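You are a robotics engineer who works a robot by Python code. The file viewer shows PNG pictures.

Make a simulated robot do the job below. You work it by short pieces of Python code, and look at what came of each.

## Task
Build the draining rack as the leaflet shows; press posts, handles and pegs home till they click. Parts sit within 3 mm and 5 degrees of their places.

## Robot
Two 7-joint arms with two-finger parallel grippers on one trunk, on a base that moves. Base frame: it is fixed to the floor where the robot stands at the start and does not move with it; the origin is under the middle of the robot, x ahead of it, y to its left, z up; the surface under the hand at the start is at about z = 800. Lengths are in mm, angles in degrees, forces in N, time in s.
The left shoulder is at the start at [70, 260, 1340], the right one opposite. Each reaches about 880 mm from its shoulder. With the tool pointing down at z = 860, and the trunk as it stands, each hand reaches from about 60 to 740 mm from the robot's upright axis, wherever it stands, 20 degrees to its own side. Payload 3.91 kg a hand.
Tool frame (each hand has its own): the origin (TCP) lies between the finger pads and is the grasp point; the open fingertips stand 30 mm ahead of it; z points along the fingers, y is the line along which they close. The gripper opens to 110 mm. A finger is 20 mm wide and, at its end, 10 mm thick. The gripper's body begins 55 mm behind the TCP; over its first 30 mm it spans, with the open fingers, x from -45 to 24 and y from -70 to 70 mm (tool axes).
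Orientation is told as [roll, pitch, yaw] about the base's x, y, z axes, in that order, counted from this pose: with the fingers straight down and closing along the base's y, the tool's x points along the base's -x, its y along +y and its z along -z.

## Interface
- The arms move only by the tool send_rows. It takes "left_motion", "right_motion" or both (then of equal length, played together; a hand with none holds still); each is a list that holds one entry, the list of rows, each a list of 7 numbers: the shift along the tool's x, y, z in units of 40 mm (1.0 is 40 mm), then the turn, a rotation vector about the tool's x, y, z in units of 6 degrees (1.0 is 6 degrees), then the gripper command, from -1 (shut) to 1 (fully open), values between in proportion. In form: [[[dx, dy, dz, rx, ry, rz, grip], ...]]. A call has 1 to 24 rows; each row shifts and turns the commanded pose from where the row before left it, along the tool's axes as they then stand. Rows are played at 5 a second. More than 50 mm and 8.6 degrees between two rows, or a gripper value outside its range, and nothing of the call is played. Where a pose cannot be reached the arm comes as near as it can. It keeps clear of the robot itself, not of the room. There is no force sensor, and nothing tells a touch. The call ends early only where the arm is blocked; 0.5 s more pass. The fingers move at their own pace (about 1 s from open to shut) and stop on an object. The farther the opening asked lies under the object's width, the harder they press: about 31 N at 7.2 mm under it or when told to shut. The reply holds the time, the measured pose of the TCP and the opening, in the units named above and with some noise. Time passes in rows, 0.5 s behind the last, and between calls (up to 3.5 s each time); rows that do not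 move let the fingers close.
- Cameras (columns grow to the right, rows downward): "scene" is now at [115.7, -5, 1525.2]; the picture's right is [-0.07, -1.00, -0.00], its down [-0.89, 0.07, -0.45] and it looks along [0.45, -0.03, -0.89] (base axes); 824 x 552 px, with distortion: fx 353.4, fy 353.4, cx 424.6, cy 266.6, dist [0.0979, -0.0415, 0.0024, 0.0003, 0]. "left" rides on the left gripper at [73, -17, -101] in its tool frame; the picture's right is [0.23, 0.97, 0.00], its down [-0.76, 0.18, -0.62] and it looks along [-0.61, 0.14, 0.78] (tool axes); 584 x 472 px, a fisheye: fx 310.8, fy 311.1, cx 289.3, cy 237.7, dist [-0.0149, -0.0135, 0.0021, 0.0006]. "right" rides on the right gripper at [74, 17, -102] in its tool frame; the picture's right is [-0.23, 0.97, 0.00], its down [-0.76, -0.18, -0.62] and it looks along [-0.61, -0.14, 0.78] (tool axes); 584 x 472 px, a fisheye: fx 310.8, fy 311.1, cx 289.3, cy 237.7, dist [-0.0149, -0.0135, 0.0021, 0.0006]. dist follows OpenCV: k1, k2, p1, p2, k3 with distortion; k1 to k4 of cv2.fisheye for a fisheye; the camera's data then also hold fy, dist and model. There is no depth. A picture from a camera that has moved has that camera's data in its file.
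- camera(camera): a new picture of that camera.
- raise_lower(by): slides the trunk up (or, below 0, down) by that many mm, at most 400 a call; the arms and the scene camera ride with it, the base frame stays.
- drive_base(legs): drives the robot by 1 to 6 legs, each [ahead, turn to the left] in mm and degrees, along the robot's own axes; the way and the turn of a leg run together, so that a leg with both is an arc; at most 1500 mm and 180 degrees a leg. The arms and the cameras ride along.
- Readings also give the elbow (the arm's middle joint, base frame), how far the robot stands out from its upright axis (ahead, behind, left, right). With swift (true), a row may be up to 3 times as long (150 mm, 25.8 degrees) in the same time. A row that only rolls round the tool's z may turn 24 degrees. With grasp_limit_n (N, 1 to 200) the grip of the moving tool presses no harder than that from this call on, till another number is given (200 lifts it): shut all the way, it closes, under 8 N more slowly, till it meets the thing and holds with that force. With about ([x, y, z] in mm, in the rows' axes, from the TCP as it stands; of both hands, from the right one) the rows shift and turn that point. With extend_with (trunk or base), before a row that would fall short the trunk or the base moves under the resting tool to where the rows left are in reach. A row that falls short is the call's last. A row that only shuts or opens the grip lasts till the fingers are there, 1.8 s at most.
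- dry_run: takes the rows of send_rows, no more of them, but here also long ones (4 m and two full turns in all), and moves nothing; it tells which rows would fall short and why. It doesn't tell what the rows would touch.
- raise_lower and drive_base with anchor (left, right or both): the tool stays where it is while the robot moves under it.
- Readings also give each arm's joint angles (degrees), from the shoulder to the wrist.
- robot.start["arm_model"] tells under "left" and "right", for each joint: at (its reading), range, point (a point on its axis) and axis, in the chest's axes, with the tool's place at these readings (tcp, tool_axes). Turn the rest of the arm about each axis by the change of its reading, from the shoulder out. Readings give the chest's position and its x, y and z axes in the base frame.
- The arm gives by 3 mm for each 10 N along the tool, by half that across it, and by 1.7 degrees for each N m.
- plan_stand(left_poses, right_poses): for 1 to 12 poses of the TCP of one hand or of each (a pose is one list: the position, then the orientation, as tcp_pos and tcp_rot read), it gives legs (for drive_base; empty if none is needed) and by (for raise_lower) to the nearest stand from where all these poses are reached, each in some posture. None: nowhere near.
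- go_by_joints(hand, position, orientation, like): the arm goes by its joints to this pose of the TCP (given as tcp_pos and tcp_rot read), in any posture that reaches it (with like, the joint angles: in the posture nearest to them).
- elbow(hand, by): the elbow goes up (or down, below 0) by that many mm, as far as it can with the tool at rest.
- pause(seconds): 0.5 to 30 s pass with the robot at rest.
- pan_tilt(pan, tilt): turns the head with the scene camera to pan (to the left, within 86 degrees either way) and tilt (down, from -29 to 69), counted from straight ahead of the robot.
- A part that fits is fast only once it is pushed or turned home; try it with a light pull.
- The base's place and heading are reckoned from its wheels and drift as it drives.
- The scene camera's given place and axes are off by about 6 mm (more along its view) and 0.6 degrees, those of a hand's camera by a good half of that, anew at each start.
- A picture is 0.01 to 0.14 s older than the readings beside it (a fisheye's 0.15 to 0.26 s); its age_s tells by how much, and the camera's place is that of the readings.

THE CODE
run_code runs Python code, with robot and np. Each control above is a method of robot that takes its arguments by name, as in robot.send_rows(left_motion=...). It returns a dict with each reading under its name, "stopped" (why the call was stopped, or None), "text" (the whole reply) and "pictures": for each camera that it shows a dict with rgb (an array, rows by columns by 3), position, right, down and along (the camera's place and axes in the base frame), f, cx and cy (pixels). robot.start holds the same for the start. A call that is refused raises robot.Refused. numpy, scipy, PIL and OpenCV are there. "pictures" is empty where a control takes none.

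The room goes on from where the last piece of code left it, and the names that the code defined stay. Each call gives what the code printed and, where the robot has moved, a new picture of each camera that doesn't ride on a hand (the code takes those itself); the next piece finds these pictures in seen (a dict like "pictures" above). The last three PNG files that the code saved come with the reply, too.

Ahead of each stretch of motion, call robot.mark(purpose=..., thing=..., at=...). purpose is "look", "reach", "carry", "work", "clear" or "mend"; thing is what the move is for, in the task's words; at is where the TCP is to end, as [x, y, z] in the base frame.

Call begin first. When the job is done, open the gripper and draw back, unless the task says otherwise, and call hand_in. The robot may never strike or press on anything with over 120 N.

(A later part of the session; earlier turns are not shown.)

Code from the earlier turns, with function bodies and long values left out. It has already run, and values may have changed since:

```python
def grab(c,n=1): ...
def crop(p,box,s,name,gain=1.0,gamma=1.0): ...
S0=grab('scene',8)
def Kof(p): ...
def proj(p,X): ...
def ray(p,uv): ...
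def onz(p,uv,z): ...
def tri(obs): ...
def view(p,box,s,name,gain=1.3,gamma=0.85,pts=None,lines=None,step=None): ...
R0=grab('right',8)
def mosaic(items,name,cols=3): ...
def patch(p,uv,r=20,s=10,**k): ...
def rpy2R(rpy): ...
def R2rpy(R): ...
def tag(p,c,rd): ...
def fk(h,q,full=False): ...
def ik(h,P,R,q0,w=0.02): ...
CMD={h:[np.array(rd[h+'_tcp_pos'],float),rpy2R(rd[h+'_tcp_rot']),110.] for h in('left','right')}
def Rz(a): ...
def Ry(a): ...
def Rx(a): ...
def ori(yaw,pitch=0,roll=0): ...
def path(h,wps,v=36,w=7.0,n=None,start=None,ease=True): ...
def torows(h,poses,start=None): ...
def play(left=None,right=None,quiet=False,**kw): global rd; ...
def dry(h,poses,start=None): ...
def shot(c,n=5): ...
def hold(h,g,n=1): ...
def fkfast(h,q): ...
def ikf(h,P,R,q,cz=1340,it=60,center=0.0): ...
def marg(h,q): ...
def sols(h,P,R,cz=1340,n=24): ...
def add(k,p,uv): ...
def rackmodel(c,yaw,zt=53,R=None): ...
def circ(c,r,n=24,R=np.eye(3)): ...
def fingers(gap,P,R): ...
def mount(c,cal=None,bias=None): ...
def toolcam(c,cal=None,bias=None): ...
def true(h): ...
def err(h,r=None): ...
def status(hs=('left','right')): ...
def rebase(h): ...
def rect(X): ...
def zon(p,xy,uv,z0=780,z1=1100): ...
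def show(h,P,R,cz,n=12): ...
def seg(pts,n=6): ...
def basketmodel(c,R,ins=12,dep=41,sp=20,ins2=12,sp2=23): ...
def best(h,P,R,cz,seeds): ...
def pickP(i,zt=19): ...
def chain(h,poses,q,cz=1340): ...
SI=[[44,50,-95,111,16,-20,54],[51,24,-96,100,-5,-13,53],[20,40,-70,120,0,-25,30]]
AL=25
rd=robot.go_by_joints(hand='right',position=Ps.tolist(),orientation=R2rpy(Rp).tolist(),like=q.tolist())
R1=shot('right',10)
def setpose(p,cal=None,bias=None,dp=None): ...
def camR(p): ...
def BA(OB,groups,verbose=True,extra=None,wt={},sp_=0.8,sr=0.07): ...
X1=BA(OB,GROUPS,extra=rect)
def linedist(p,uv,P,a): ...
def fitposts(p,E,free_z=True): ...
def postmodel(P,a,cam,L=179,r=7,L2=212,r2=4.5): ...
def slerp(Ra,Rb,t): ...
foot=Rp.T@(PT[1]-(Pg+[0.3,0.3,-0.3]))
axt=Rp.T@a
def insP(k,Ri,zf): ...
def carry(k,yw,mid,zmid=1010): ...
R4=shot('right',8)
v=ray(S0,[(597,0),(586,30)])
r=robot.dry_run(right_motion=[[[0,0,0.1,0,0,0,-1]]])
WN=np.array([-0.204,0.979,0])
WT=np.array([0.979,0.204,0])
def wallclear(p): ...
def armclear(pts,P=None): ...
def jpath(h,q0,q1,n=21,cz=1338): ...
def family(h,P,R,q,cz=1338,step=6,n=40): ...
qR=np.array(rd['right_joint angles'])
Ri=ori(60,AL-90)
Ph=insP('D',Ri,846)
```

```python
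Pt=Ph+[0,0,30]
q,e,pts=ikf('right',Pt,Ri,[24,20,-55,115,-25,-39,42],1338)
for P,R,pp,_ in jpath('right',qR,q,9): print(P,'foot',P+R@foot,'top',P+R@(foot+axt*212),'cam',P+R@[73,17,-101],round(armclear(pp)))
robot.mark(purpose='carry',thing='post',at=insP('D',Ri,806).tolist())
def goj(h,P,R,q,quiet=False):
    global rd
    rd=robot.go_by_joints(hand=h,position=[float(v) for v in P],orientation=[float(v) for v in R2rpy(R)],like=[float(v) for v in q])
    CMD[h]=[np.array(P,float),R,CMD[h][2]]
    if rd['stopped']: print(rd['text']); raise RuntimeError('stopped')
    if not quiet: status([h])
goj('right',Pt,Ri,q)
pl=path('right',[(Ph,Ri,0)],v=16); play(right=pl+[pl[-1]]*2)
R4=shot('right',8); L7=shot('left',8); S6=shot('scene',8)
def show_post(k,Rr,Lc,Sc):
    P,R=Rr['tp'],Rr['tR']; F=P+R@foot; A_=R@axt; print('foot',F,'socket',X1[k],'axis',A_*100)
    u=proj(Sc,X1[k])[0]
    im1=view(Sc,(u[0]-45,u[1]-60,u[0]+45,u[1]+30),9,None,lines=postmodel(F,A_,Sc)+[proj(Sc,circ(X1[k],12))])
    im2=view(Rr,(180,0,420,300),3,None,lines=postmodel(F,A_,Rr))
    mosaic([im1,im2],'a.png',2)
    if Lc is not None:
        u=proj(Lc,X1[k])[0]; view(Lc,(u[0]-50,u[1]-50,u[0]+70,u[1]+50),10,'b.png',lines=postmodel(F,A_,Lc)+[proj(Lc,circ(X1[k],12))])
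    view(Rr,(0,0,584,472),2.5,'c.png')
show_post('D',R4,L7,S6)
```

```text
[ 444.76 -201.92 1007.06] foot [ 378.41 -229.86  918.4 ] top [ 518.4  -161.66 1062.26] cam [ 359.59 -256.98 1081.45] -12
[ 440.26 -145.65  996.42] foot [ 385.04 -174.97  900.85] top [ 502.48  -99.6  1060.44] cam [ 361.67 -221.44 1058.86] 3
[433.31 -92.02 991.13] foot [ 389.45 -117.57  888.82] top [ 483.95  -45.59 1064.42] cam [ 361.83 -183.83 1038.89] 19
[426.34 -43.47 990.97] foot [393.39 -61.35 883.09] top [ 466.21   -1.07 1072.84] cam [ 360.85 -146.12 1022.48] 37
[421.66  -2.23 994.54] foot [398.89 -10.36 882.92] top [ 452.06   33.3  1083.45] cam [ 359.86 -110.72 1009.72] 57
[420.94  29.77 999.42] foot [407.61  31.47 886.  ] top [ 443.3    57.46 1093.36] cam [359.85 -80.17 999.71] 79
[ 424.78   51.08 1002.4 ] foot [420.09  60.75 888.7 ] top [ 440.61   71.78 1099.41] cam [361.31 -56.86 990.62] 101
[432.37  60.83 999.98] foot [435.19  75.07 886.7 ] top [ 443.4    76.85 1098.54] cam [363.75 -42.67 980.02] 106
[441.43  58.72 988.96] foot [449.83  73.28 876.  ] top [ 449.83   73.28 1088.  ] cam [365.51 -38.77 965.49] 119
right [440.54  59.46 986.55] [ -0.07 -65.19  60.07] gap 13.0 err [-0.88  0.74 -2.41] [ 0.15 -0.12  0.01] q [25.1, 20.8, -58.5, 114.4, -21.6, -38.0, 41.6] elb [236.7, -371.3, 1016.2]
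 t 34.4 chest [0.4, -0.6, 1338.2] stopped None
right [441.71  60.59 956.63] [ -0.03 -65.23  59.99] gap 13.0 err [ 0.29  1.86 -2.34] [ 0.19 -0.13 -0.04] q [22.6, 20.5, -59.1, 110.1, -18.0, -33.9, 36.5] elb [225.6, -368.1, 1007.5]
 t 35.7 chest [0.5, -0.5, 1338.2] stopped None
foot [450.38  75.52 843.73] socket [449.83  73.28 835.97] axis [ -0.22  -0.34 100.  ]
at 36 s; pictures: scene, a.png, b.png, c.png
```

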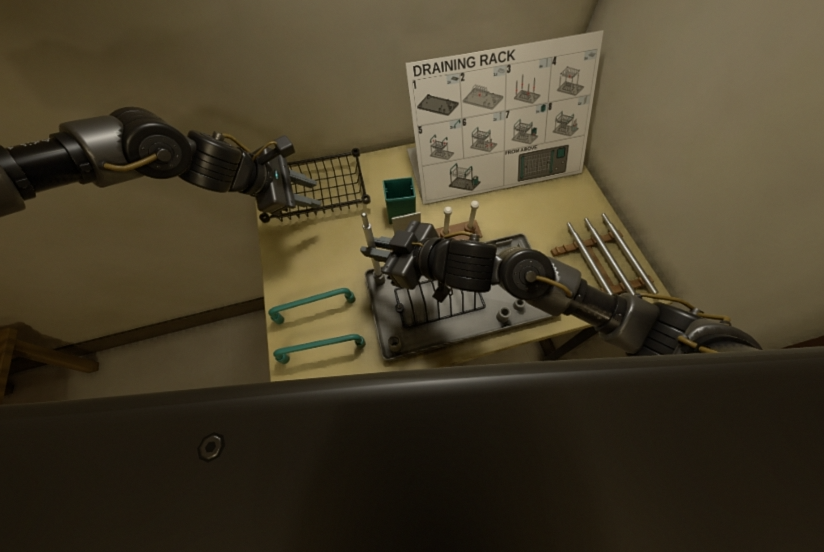

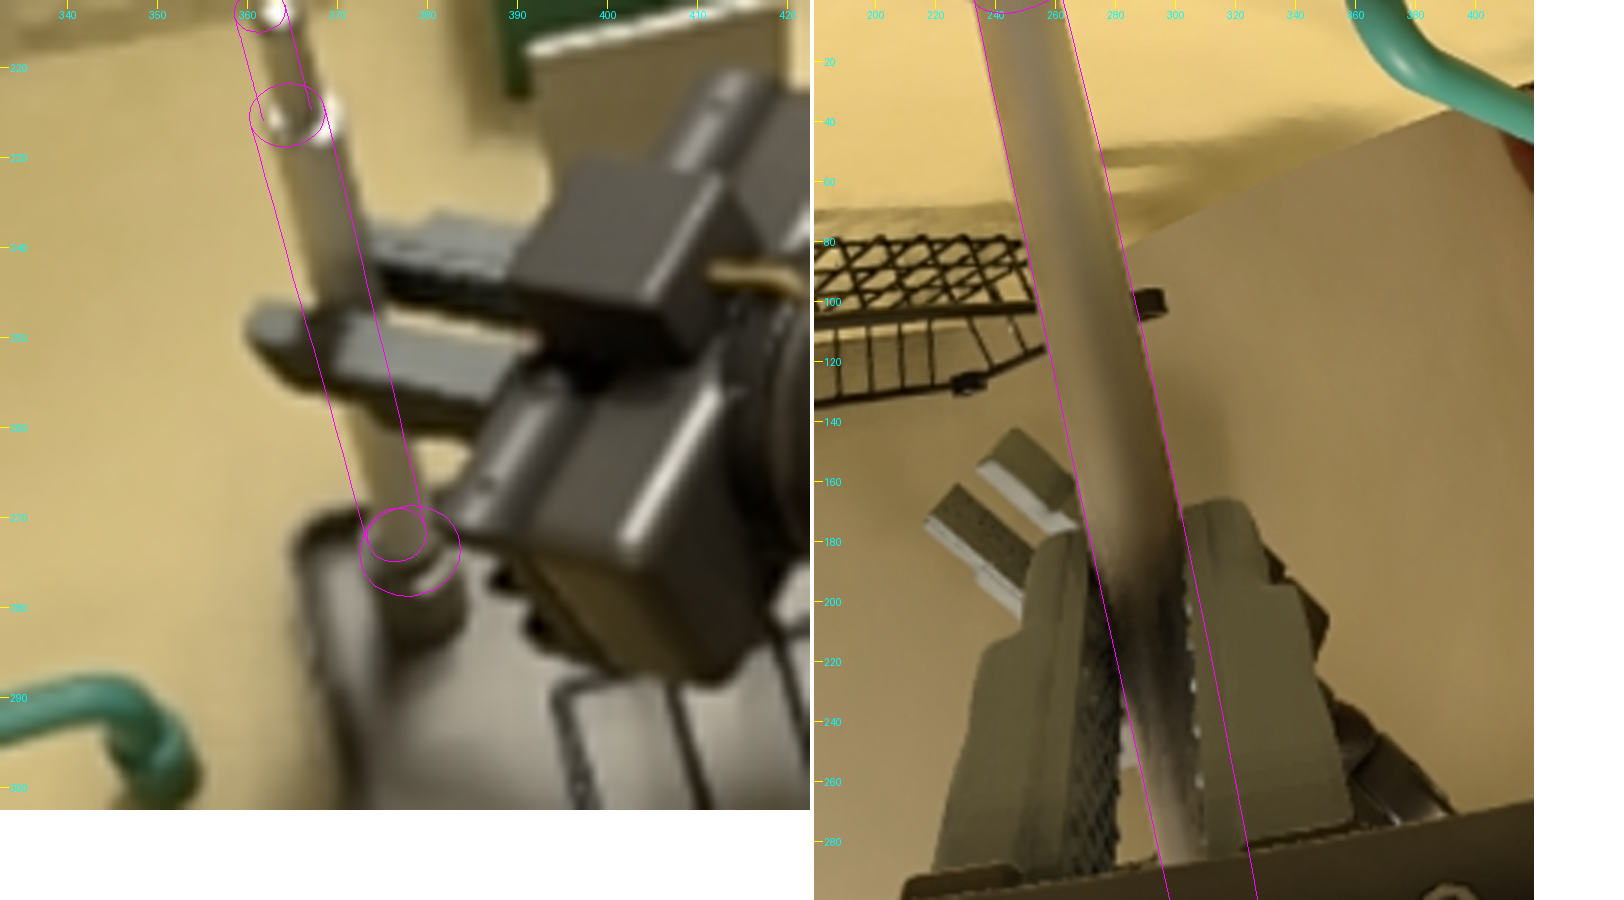

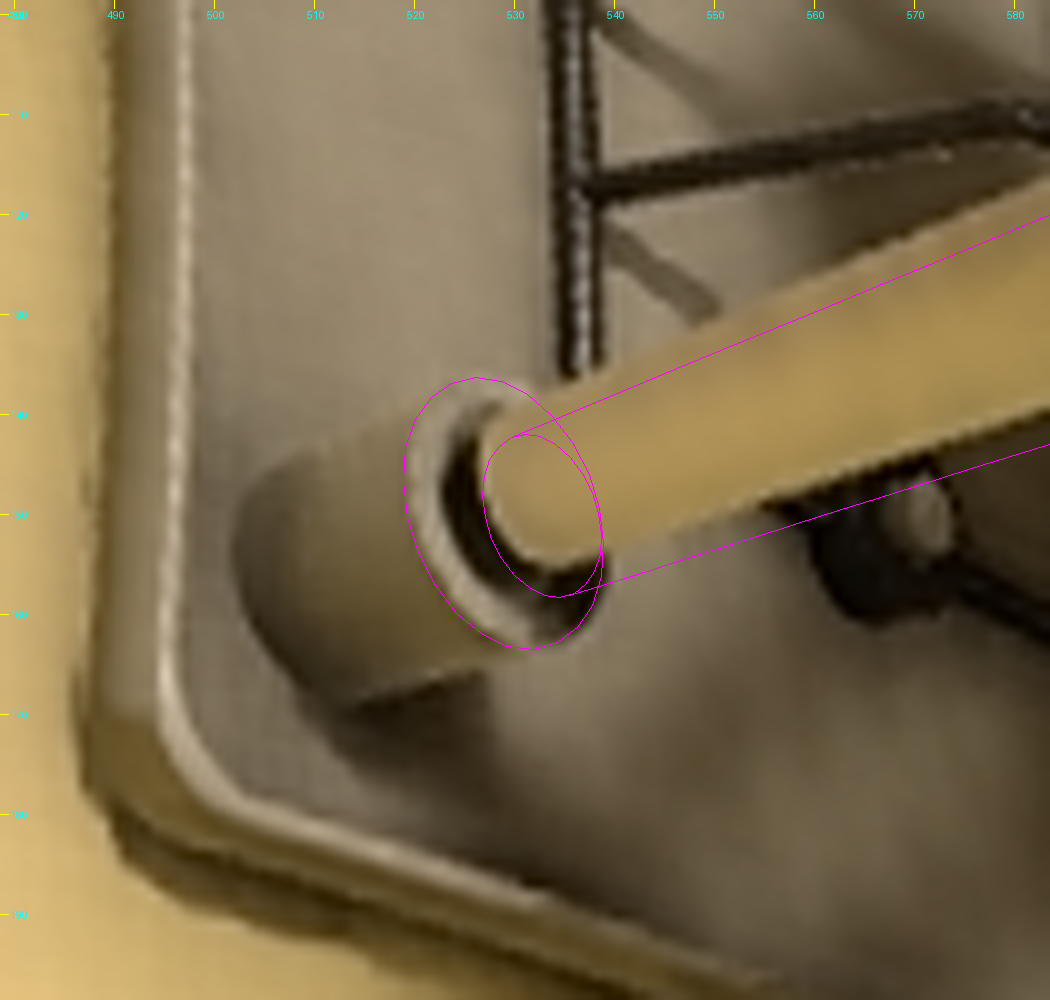

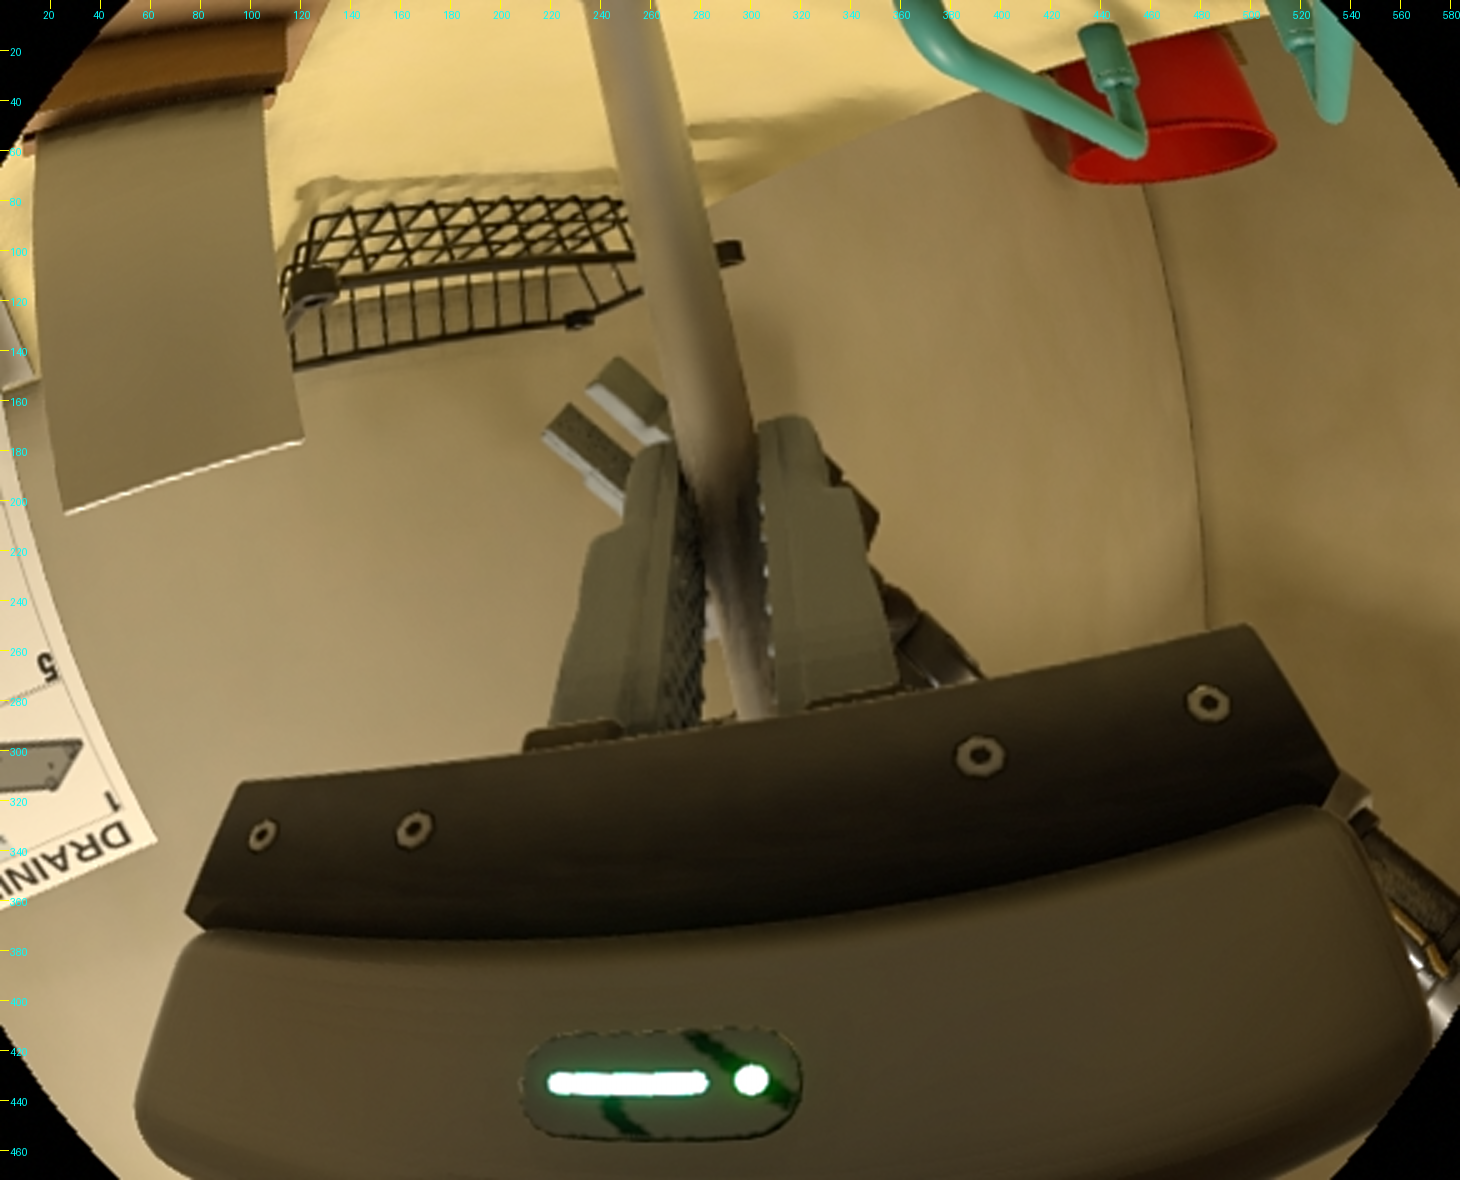

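```python
def fkt(h):
    p,r,_,_=fkfast(h,np.array(rd[h+'_joint angles'])); return p+[0,0,rd['chest position'][2]]
def down(h,dz,v=8,hold_=2,**k):
    P=CMD[h][0]+(np.array([0,0,-dz]) if np.isscalar(dz) else np.array(dz)); pl=path(h,[(P,None,None)],v=v,ease=np.linalg.norm(P-CMD[h][0])>2*v)
    play(**{h:pl+[pl[-1]]*hold_},**k); print('   reading-cmd',np.array(rd[h+'_tcp_pos'])-CMD[h][0],'fk-cmd',fkt(h)-CMD[h][0])
print('   reading-cmd',np.array(rd['right_tcp_pos'])-CMD['right'][0],'fk-cmd',fkt('right')-CMD['right'][0])
robot.mark(purpose='work',thing='post',at=insP('D',Ri,804).tolist())
down('right',34)
R5=shot('right',6); L8=shot('left',6); S7=shot('scene',6)
show_post('D',R5,L8,S7)
view(R5,(160,0,380,130),7,'c.png',lines=[proj(R5,circ(X1['D'],12))])
```

```text
reading-cmd [ 0.07  1.88 -0.36] fk-cmd [ 0.35  0.38 -0.22]
right [441.65  59.64 923.62] [  0.12 -65.24  59.9 ] gap 13.0 err [ 0.22  0.91 -1.34] [ 0.23 -0.07  0.01] q [20.3, 19.9, -59.7, 104.9, -14.9, -29.1, 31.8] elb [209.3, -367.7, 1001.4]
 t 37.6 chest [0.4, -0.5, 1338.2] stopped None
   reading-cmd [-0.83 -0.02  0.84] fk-cmd [ 0.43  0.23 -0.13]
foot [450.2   74.66 810.73] socket [449.83  73.28 835.97] axis [ -0.13  -0.41 100.  ]
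at 38 s; pictures: scene, a.png, b.png, c.png
```

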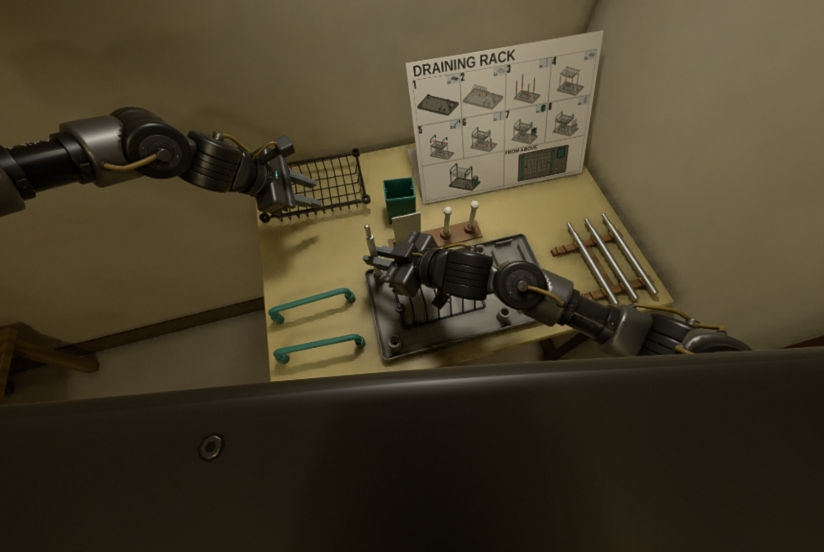

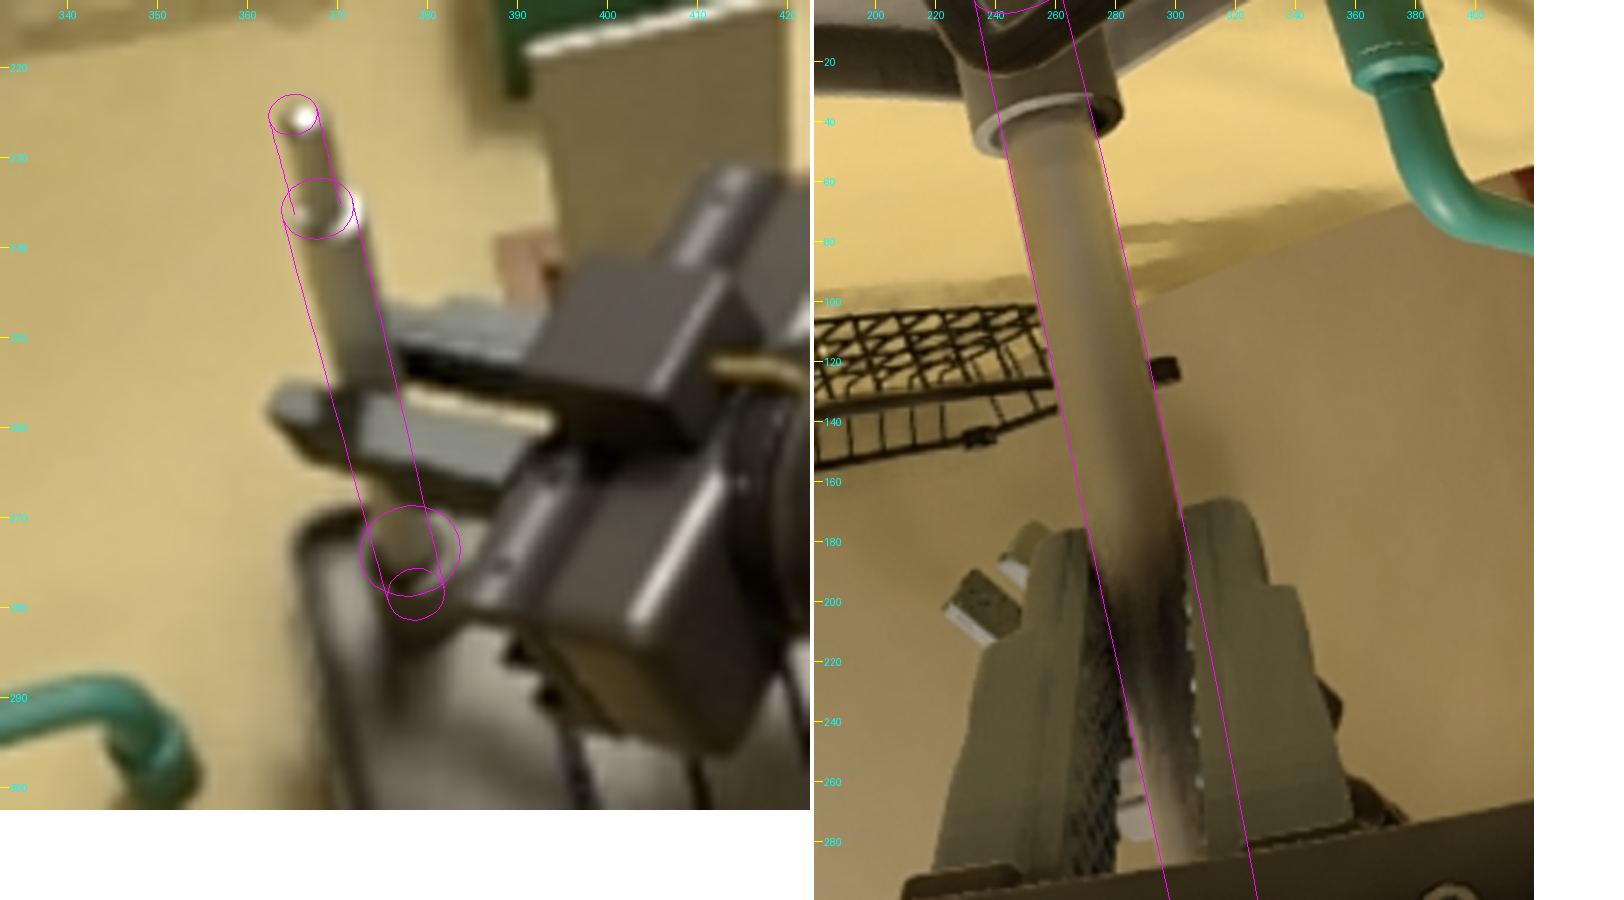

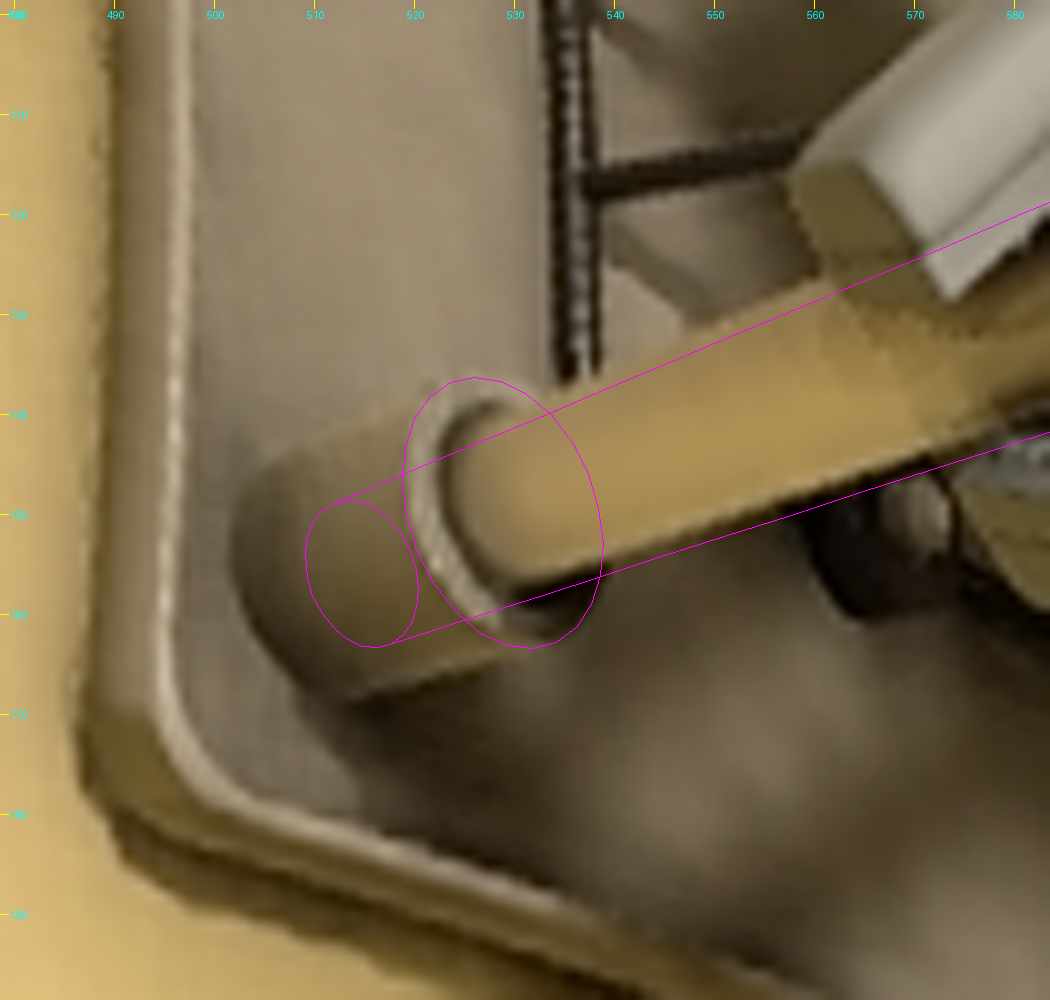

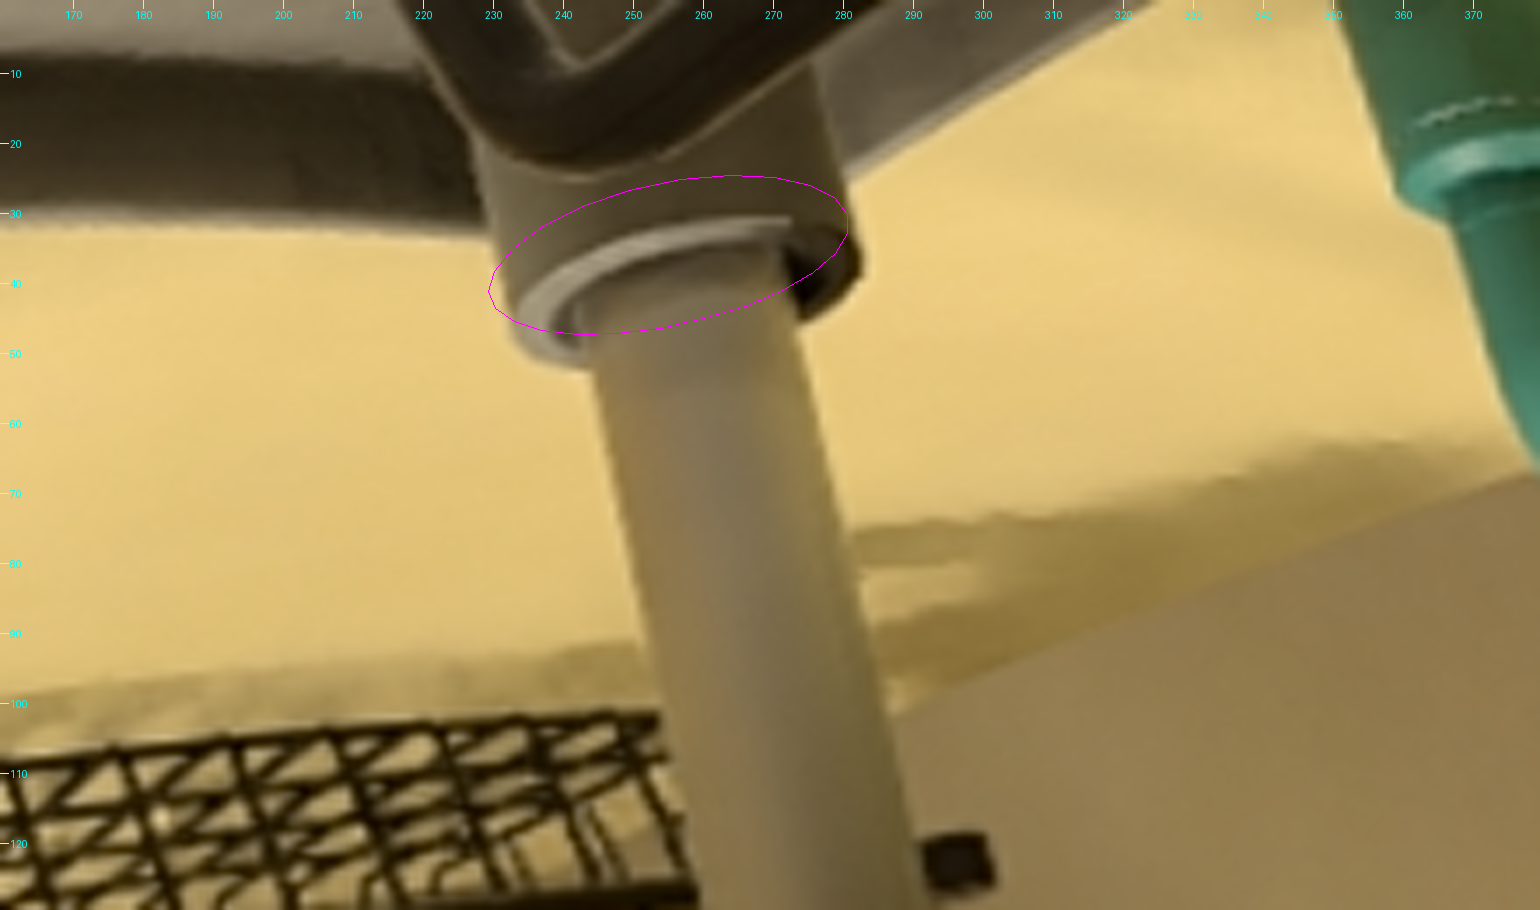

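```python
down('right',7,v=4,hold_=1)
print('cmd foot',CMD['right'][0]+CMD['right'][1]@foot)
R6=shot('right',4)
view(R6,(160,0,380,130),7,'c.png',lines=[proj(R6,circ(X1['D'],12))])
```

```text
right [440.83  59.51 916.28] [ -0.19 -65.34  60.1 ] gap 13.0 err [-0.6   0.79 -1.68] [ 0.25 -0.24 -0.07] q [19.9, 19.8, -59.9, 104.1, -14.3, -28.2, 31.0] elb [206.9, -363.2, 1001.4]
 t 38.5 chest [-0.1, -0.5, 1338.3] stopped None
   reading-cmd [-0.43  1.38  1.54] fk-cmd [-0.6   0.6   1.65]
cmd foot [449.83  73.28 805.  ]
at 38 s; pictures: scene, c.png
```

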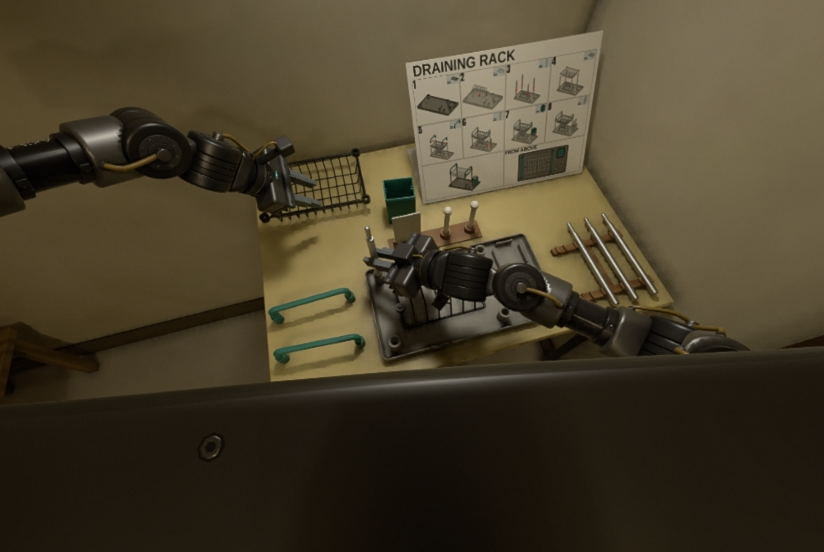

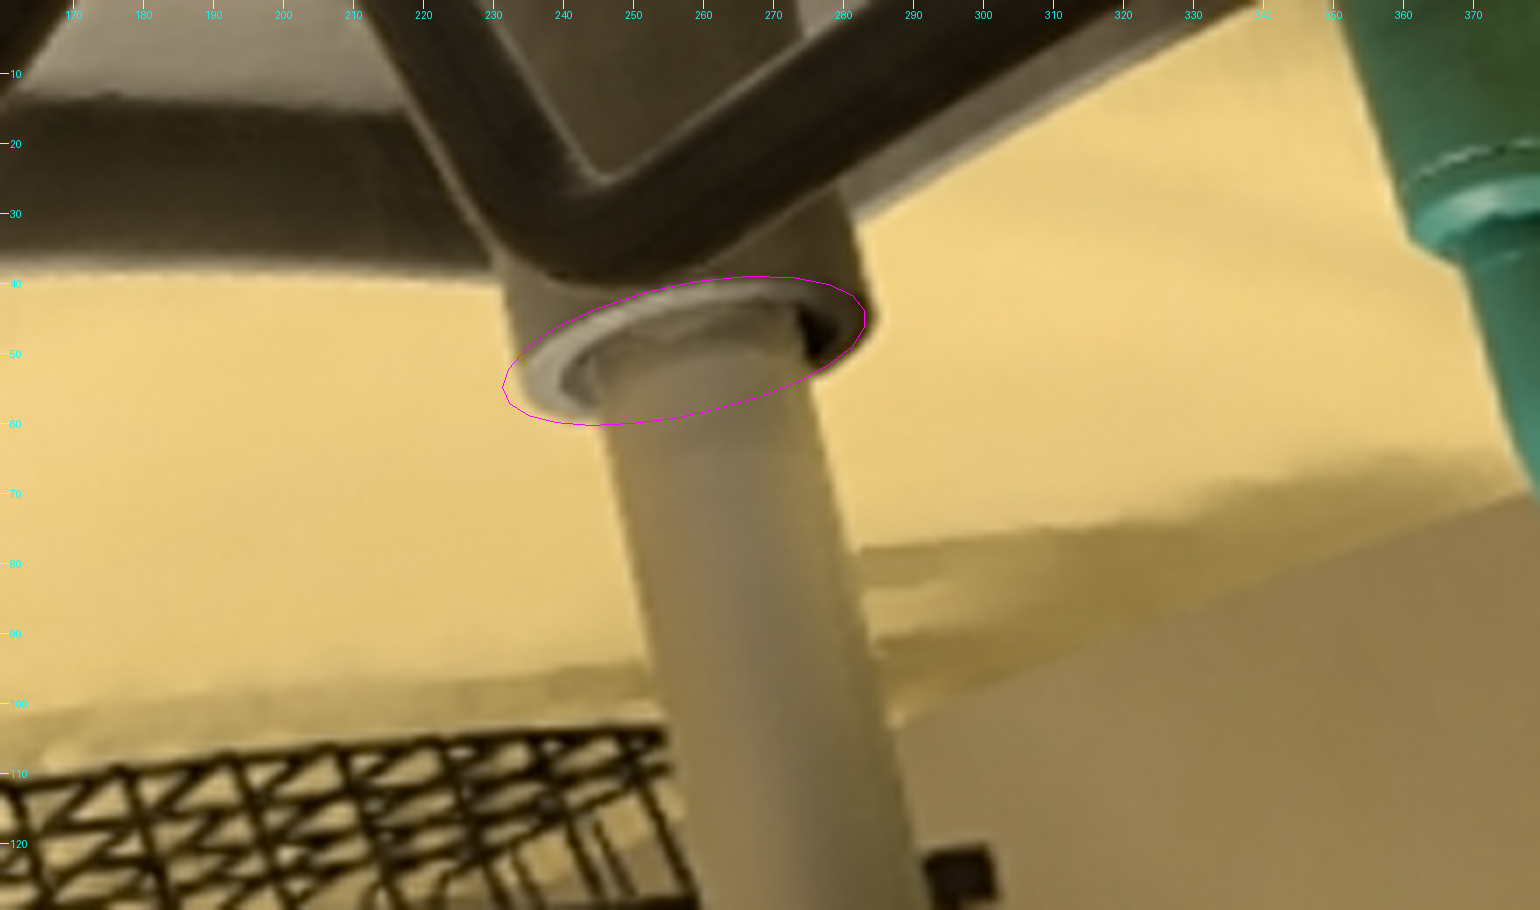

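```python
down('right',4,v=2,hold_=1)
print('cmd foot',CMD['right'][0]+CMD['right'][1]@foot)
R7=shot('right',4); S8=shot('scene',8); L9=shot('left',4)
view(R7,(160,0,380,130),7,'c.png')
u=proj(S8,X1['D'])[0]
mosaic([view(s,(u[0]-30,u[1]-60,u[0]+20,u[1]+10),12,None,step=5) for s in (S7,S8)],'a.png',2)
```

```text
right [440.7   59.5  916.21] [ -0.3 -65.4  60.2] gap 13.0 err [-0.72  0.78  2.25] [ 0.28 -0.31 -0.07] q [19.9, 19.7, -59.9, 103.9, -14.2, -28.2, 30.9] elb [210.7, -364.2, 1002.1]
 t 39.3 chest [-0.4, -0.5, 1338.9] stopped None
   reading-cmd [-0.53  1.28  5.54] fk-cmd [0.11 0.82 5.48]
cmd foot [449.83  73.28 801.  ]
at 39 s; pictures: scene, c.png, a.png
```

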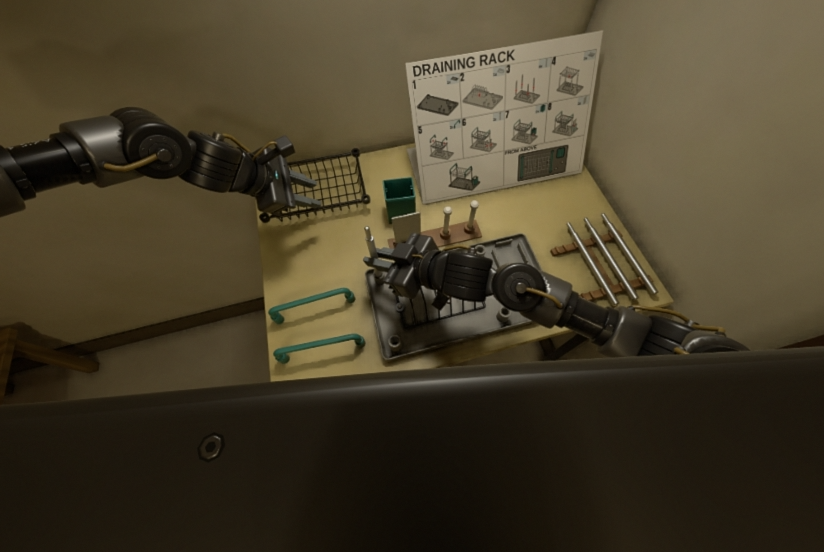

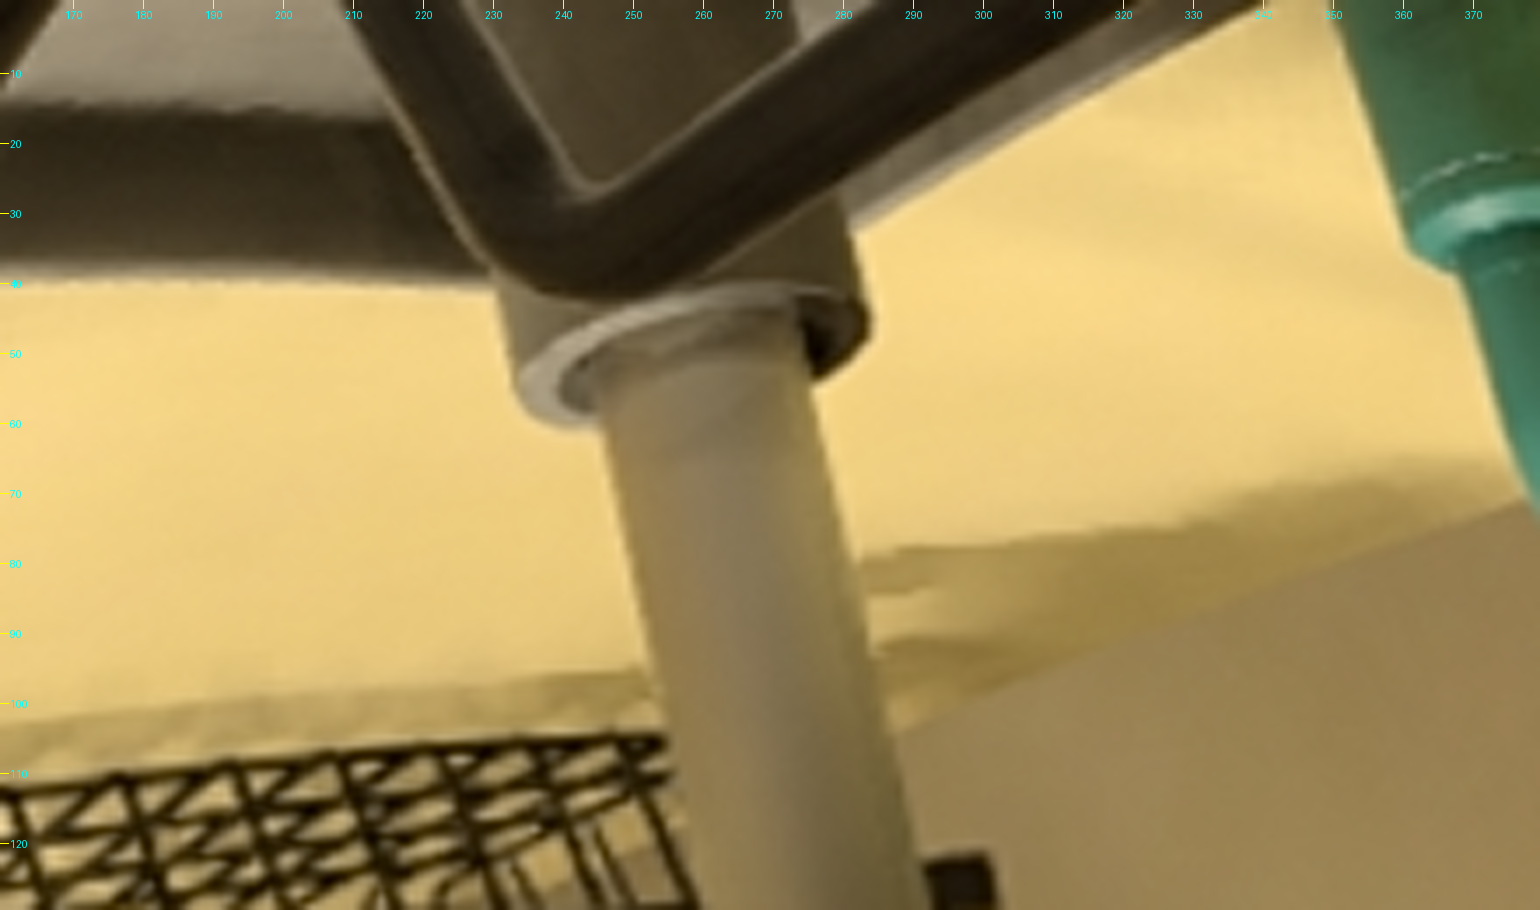

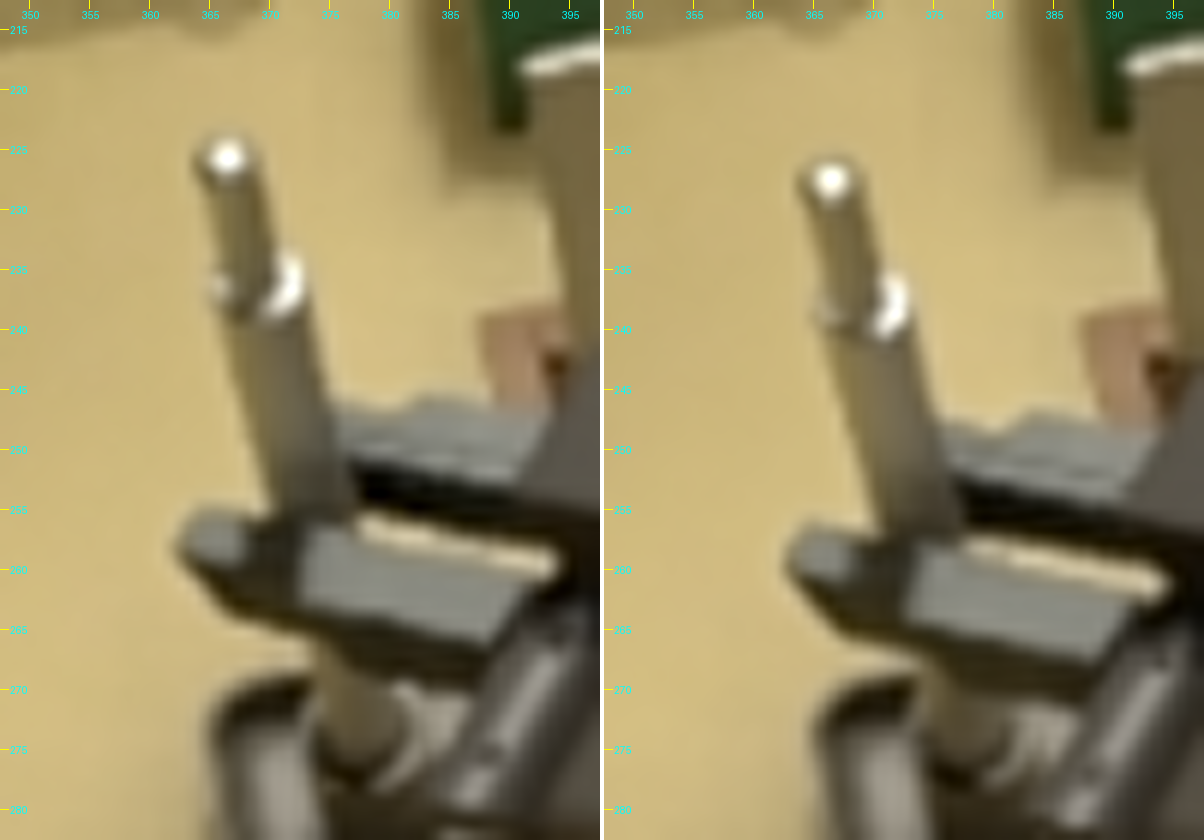

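```python
down('right',-8.5,v=4.5,hold_=2)
print('cmd foot',CMD['right'][0]+CMD['right'][1]@foot)
R8=shot('right',4); L10=shot('left',4)
mosaic([view(s,(200,0,380,130),4.4,None) for s in (R6,R8)]+[view(s,(470,90,584,200),7,None) for s in (L9,L10)],'a.png',2)
```

```text
right [441.08  58.43 919.75] [  0.15 -65.39  59.85] gap 13.0 err [-0.35 -0.29 -2.72] [ 0.37 -0.14 -0.02] q [19.8, 19.9, -59.7, 104.5, -14.4, -28.4, 31.2] elb [209.1, -364.1, 997.7]
 t 40.2 chest [0.7, -0.3, 1338.4] stopped None
   reading-cmd [-0.33  0.48 -2.46] fk-cmd [-0.92 -0.1  -0.85]
cmd foot [449.83  73.28 809.5 ]
at 40 s; pictures: scene, a.png
```

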